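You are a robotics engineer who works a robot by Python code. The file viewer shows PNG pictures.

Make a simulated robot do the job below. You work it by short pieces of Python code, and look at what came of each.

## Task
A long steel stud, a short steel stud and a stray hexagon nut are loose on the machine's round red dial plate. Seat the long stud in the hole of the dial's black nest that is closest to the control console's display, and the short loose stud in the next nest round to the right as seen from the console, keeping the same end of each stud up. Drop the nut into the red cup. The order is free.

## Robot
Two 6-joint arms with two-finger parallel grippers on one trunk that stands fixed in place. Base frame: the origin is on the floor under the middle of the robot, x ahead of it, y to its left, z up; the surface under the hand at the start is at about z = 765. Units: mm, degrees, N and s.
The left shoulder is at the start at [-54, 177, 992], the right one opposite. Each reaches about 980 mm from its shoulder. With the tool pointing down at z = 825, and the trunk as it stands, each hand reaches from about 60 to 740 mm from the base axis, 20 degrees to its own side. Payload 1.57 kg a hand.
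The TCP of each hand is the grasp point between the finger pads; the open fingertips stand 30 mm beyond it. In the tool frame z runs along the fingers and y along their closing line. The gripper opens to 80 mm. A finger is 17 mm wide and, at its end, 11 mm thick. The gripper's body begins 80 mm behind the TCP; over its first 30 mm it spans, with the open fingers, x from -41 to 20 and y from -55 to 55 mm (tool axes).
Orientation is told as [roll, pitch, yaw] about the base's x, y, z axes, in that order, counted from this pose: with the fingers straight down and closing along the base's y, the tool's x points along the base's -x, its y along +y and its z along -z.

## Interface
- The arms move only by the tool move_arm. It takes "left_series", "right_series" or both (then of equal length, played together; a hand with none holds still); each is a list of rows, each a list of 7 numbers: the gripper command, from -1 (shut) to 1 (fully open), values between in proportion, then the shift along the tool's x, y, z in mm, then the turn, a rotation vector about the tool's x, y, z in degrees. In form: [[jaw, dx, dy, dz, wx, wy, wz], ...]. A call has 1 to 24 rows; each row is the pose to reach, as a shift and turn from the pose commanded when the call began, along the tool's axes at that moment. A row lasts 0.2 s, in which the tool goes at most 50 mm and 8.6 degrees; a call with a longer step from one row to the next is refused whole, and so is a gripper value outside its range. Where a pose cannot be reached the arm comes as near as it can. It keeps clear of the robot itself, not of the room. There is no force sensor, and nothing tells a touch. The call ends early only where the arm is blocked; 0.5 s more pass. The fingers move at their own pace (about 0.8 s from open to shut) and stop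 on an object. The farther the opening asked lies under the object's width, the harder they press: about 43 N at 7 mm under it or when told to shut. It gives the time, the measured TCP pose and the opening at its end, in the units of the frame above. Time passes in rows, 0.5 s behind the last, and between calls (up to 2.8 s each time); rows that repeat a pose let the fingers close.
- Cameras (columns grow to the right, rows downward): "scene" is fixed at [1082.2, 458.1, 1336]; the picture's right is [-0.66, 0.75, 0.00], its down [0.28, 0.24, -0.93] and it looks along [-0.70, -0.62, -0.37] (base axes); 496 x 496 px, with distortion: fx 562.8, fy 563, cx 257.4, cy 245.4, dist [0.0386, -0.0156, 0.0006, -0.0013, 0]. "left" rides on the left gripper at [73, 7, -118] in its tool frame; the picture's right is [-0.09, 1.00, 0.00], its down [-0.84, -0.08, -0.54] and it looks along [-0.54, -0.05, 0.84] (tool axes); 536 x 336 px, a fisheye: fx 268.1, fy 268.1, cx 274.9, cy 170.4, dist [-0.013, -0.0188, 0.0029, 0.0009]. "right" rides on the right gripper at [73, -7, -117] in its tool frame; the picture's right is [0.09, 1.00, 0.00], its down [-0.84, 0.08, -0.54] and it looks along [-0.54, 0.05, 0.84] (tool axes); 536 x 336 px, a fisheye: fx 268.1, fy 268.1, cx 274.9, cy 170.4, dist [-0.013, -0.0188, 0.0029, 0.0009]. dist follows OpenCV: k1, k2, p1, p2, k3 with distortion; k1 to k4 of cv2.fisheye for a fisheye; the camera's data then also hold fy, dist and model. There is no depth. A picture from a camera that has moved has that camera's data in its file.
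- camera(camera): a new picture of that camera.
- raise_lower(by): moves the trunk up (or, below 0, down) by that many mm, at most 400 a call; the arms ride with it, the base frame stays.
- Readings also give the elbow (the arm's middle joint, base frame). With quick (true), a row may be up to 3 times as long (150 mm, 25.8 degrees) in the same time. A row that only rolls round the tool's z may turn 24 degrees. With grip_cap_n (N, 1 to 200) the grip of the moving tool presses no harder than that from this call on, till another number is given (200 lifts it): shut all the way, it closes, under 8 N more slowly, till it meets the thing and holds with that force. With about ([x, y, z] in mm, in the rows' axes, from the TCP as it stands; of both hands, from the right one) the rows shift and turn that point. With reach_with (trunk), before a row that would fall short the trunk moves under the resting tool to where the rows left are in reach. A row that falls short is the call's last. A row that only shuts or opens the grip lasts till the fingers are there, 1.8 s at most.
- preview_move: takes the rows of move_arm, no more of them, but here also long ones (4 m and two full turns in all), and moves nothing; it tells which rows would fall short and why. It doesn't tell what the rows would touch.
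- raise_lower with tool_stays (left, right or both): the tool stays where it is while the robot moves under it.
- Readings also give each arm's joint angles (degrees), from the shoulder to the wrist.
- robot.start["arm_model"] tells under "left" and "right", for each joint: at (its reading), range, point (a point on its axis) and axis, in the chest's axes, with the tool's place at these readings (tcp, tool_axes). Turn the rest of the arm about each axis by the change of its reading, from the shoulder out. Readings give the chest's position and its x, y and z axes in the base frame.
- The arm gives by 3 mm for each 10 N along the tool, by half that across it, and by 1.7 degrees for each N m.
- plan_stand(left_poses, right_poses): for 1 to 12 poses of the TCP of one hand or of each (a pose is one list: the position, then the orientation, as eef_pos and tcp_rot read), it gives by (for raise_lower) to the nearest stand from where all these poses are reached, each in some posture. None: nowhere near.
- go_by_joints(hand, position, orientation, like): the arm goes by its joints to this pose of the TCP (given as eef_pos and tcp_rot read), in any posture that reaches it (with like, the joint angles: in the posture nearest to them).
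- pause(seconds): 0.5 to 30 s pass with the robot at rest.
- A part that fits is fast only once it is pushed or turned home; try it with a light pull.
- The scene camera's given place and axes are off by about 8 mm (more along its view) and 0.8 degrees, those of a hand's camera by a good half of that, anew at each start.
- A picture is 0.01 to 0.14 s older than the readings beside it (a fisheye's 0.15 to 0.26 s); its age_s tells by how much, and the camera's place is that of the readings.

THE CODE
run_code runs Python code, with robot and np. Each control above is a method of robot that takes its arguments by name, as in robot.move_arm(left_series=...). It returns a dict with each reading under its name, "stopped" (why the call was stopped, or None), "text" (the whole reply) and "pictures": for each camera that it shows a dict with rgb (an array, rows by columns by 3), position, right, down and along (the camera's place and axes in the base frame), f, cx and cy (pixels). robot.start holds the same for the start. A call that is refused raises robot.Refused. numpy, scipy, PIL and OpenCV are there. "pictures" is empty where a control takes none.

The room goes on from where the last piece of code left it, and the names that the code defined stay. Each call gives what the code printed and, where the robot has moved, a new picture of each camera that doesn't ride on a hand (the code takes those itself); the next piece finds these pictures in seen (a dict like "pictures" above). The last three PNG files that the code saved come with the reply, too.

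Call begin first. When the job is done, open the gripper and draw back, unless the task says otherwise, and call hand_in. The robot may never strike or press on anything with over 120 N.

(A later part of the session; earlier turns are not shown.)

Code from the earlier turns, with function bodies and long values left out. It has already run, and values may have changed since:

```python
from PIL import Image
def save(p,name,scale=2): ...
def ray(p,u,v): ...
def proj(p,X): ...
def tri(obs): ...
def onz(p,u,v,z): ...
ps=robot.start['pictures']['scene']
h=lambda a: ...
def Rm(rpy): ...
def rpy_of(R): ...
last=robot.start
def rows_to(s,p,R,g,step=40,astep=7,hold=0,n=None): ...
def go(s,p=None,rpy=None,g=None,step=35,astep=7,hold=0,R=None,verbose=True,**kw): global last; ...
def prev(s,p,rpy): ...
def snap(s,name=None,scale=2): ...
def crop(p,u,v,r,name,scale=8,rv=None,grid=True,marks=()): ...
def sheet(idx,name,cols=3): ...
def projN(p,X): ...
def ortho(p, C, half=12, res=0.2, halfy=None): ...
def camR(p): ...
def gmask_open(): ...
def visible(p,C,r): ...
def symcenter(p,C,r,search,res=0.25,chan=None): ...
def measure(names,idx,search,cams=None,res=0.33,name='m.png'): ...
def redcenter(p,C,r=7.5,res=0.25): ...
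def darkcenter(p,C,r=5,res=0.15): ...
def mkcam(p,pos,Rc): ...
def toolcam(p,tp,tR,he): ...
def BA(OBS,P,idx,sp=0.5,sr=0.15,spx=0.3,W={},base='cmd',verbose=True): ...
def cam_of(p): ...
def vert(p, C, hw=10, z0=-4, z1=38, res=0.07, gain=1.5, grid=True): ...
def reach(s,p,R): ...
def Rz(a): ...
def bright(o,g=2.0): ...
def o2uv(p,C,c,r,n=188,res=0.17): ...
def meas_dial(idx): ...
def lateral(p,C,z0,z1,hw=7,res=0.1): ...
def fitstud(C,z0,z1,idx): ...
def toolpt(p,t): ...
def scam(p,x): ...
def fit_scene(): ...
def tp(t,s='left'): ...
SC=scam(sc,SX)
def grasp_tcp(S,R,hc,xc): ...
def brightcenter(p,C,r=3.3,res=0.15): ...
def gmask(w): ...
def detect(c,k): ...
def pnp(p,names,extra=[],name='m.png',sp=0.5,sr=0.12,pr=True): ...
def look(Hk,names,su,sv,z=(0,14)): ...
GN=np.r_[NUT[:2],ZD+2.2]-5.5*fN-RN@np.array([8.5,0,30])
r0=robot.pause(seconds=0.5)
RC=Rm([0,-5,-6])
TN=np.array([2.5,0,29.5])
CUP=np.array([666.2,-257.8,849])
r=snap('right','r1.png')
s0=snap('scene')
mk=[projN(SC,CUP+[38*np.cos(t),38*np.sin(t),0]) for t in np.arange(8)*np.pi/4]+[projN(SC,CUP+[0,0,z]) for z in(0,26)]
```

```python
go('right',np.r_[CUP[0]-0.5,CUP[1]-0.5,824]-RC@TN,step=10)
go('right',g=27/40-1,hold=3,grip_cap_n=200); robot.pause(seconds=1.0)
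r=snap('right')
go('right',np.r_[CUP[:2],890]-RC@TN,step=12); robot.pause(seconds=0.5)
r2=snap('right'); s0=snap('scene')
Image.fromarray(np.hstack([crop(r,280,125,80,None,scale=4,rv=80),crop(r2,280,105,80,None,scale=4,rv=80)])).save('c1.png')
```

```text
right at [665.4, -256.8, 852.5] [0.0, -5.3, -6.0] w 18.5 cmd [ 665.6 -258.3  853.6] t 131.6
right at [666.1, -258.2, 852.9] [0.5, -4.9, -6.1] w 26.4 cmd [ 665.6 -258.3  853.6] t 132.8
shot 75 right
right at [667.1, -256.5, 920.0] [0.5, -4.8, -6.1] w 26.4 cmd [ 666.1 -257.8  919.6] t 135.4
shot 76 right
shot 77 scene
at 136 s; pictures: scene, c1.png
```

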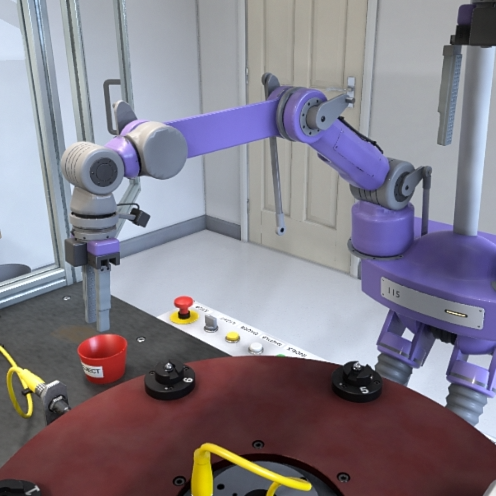

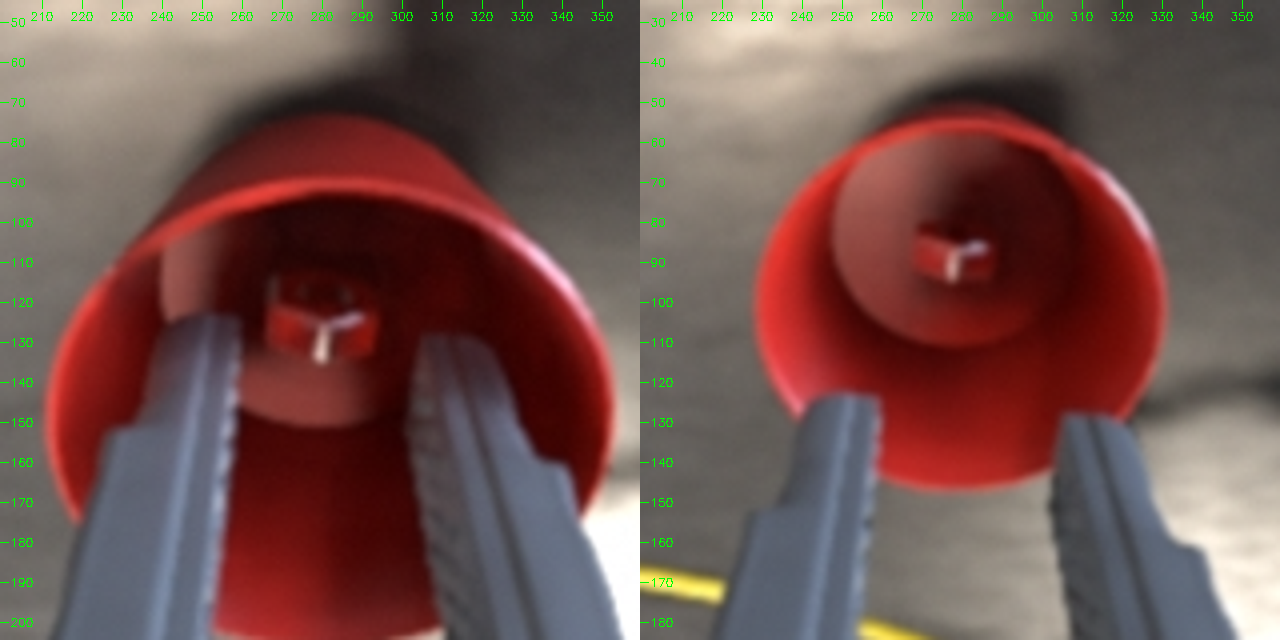

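```python
go('right',(650,-250,1010),g=1,step=25); robot.pause(seconds=2)
r=snap('right')
go('right',(520,-200,1130),[0,0,0])
go('right',(400,-160,1220)); robot.pause(seconds=3)
l=snap('left','l1.png'); s0=snap('scene')
a1=bright(crop(ps,245,385,175,None,scale=4,rv=55,grid=False),1.3); a2=bright(crop(s0,245,385,175,None,scale=4,rv=55,grid=False),1.3)
Image.fromarray(np.vstack([a1,a2])).save('c1.png')
uv=projN(r,[666,-258,810]); crop(r,uv[0],uv[1],50,'c2.png',scale=6)
print(last['text'])
```

```text
right at [648.9, -249.4, 1010.4] [0.5, -4.8, -6.1] w 80.0 cmd [ 650. -250. 1010.] t 137.0
shot 78 right
right at [519.4, -199.8, 1129.1] [0.1, -0.2, -0.1] w 80.0 cmd [ 520. -200. 1130.] t 140.8
right at [401.4, -159.6, 1219.3] [0.1, -0.2, -0.1] w 80.0 cmd [ 400. -160. 1220.] t 142.4
shot 79 left
shot 80 scene
clock: 142.4
left_eef_pos: [443.6, 220.0, 1228.8]
left_tcp_rot: [0.3, -0.1, 0.0]
left_gripper_width: 80.2
left_joint angles: [5.7, 12.7, 0.0, 53.5, 0.7, 81.8, -5.8]
left_elbow: [68.0, 182.4, 1313.8]
right_eef_pos: [401.4, -159.6, 1219.3]
right_tcp_rot: [0.1, -0.2, -0.1]
right_gripper_width: 80.0
right_joint angles: [-2.5, 2.5, 0.0, 58.8, -0.2, 81.6, 2.5]
right_elbow: [10.3, -175.6, 1332.0]
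right joints allow a turn about the tool's z of: [170.0, -170.0]
trunk travel left (down, up): [-275.0, 53.0]
chest position: [-84.0, -0.1, 996.5]
chest axes: [[0.9898, 0.0, -0.1422], [0.0, 1.0, 0.0001], [0.1422, -0.0001, 0.9898]]
at 145 s; pictures: scene, l1.png, c1.png, c2.png
```

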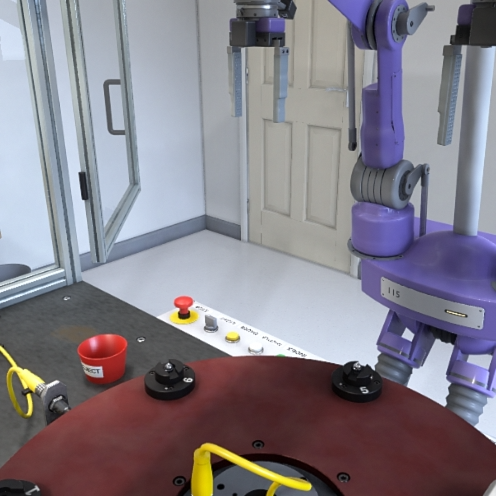

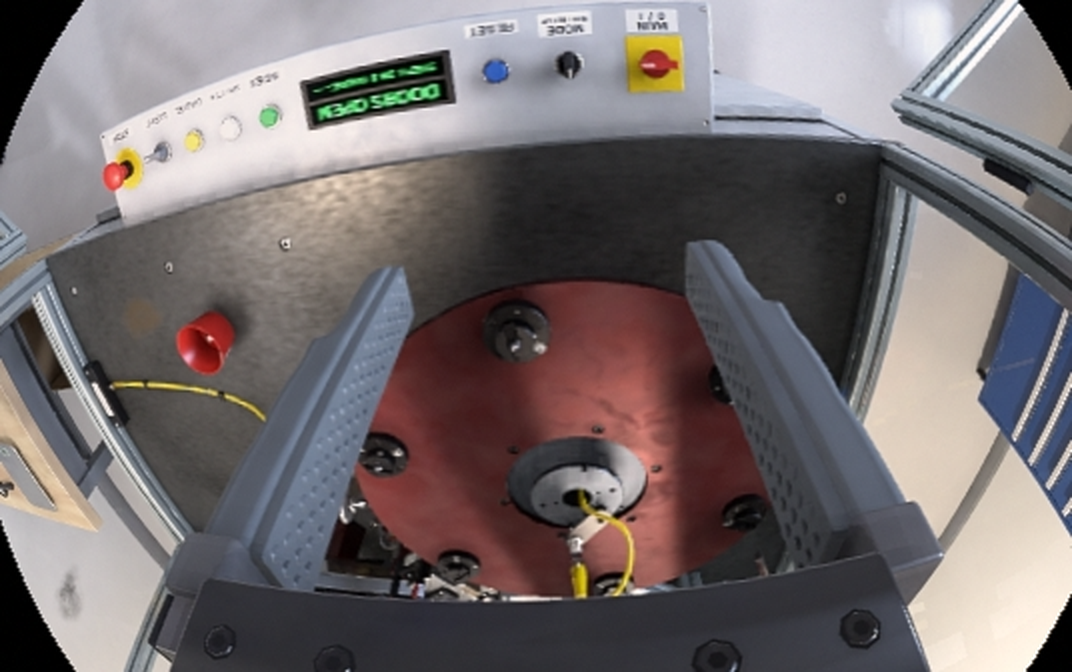

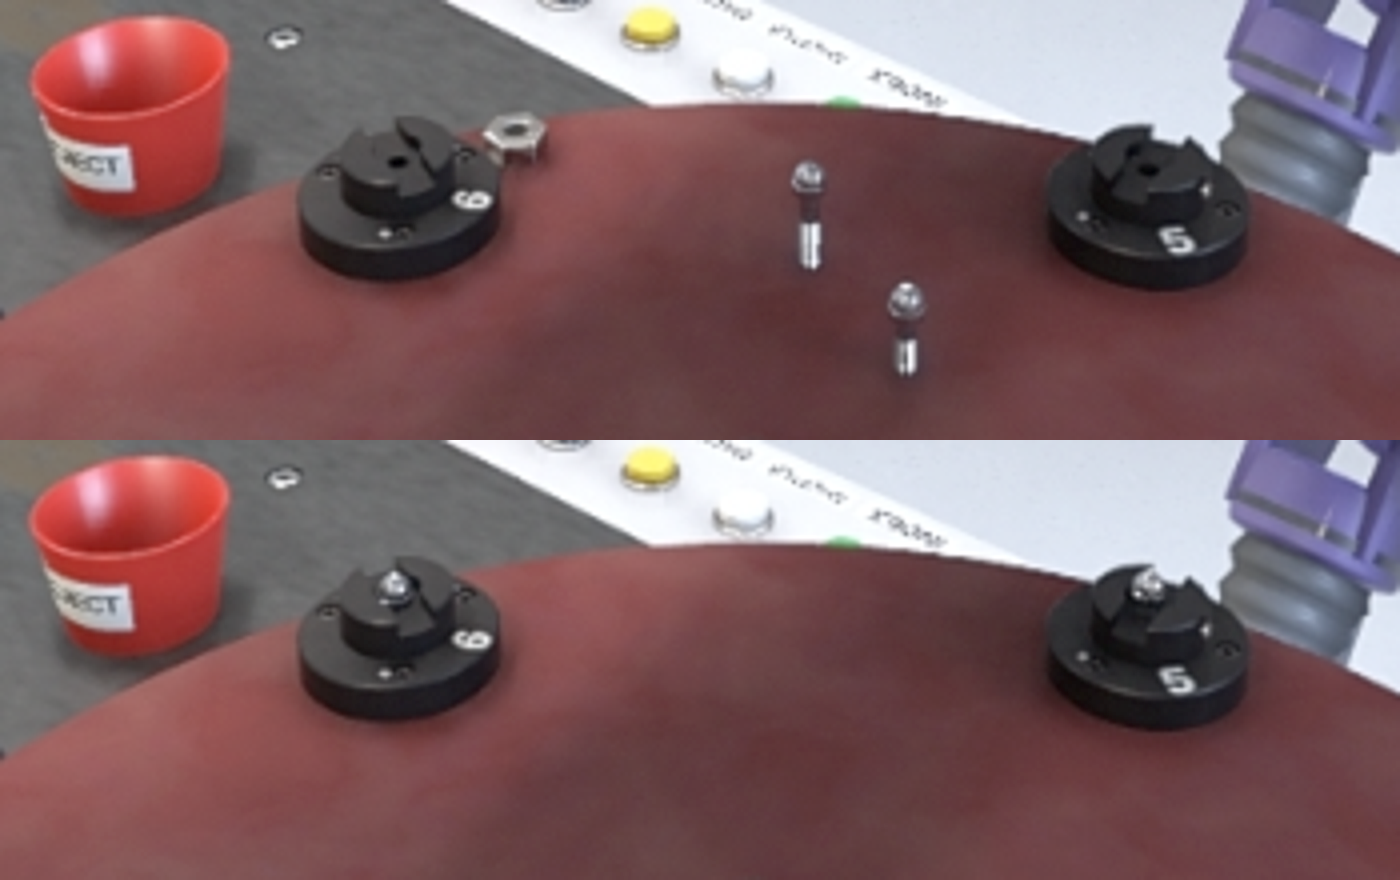

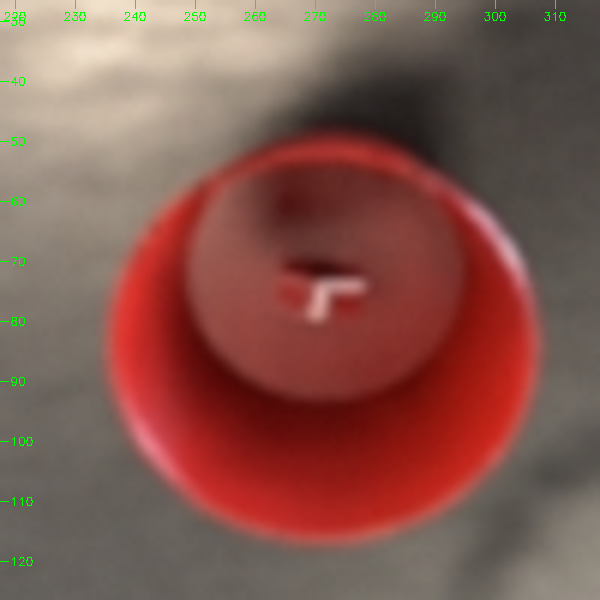

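Request:
hand_in()

```text
Handed in.
```

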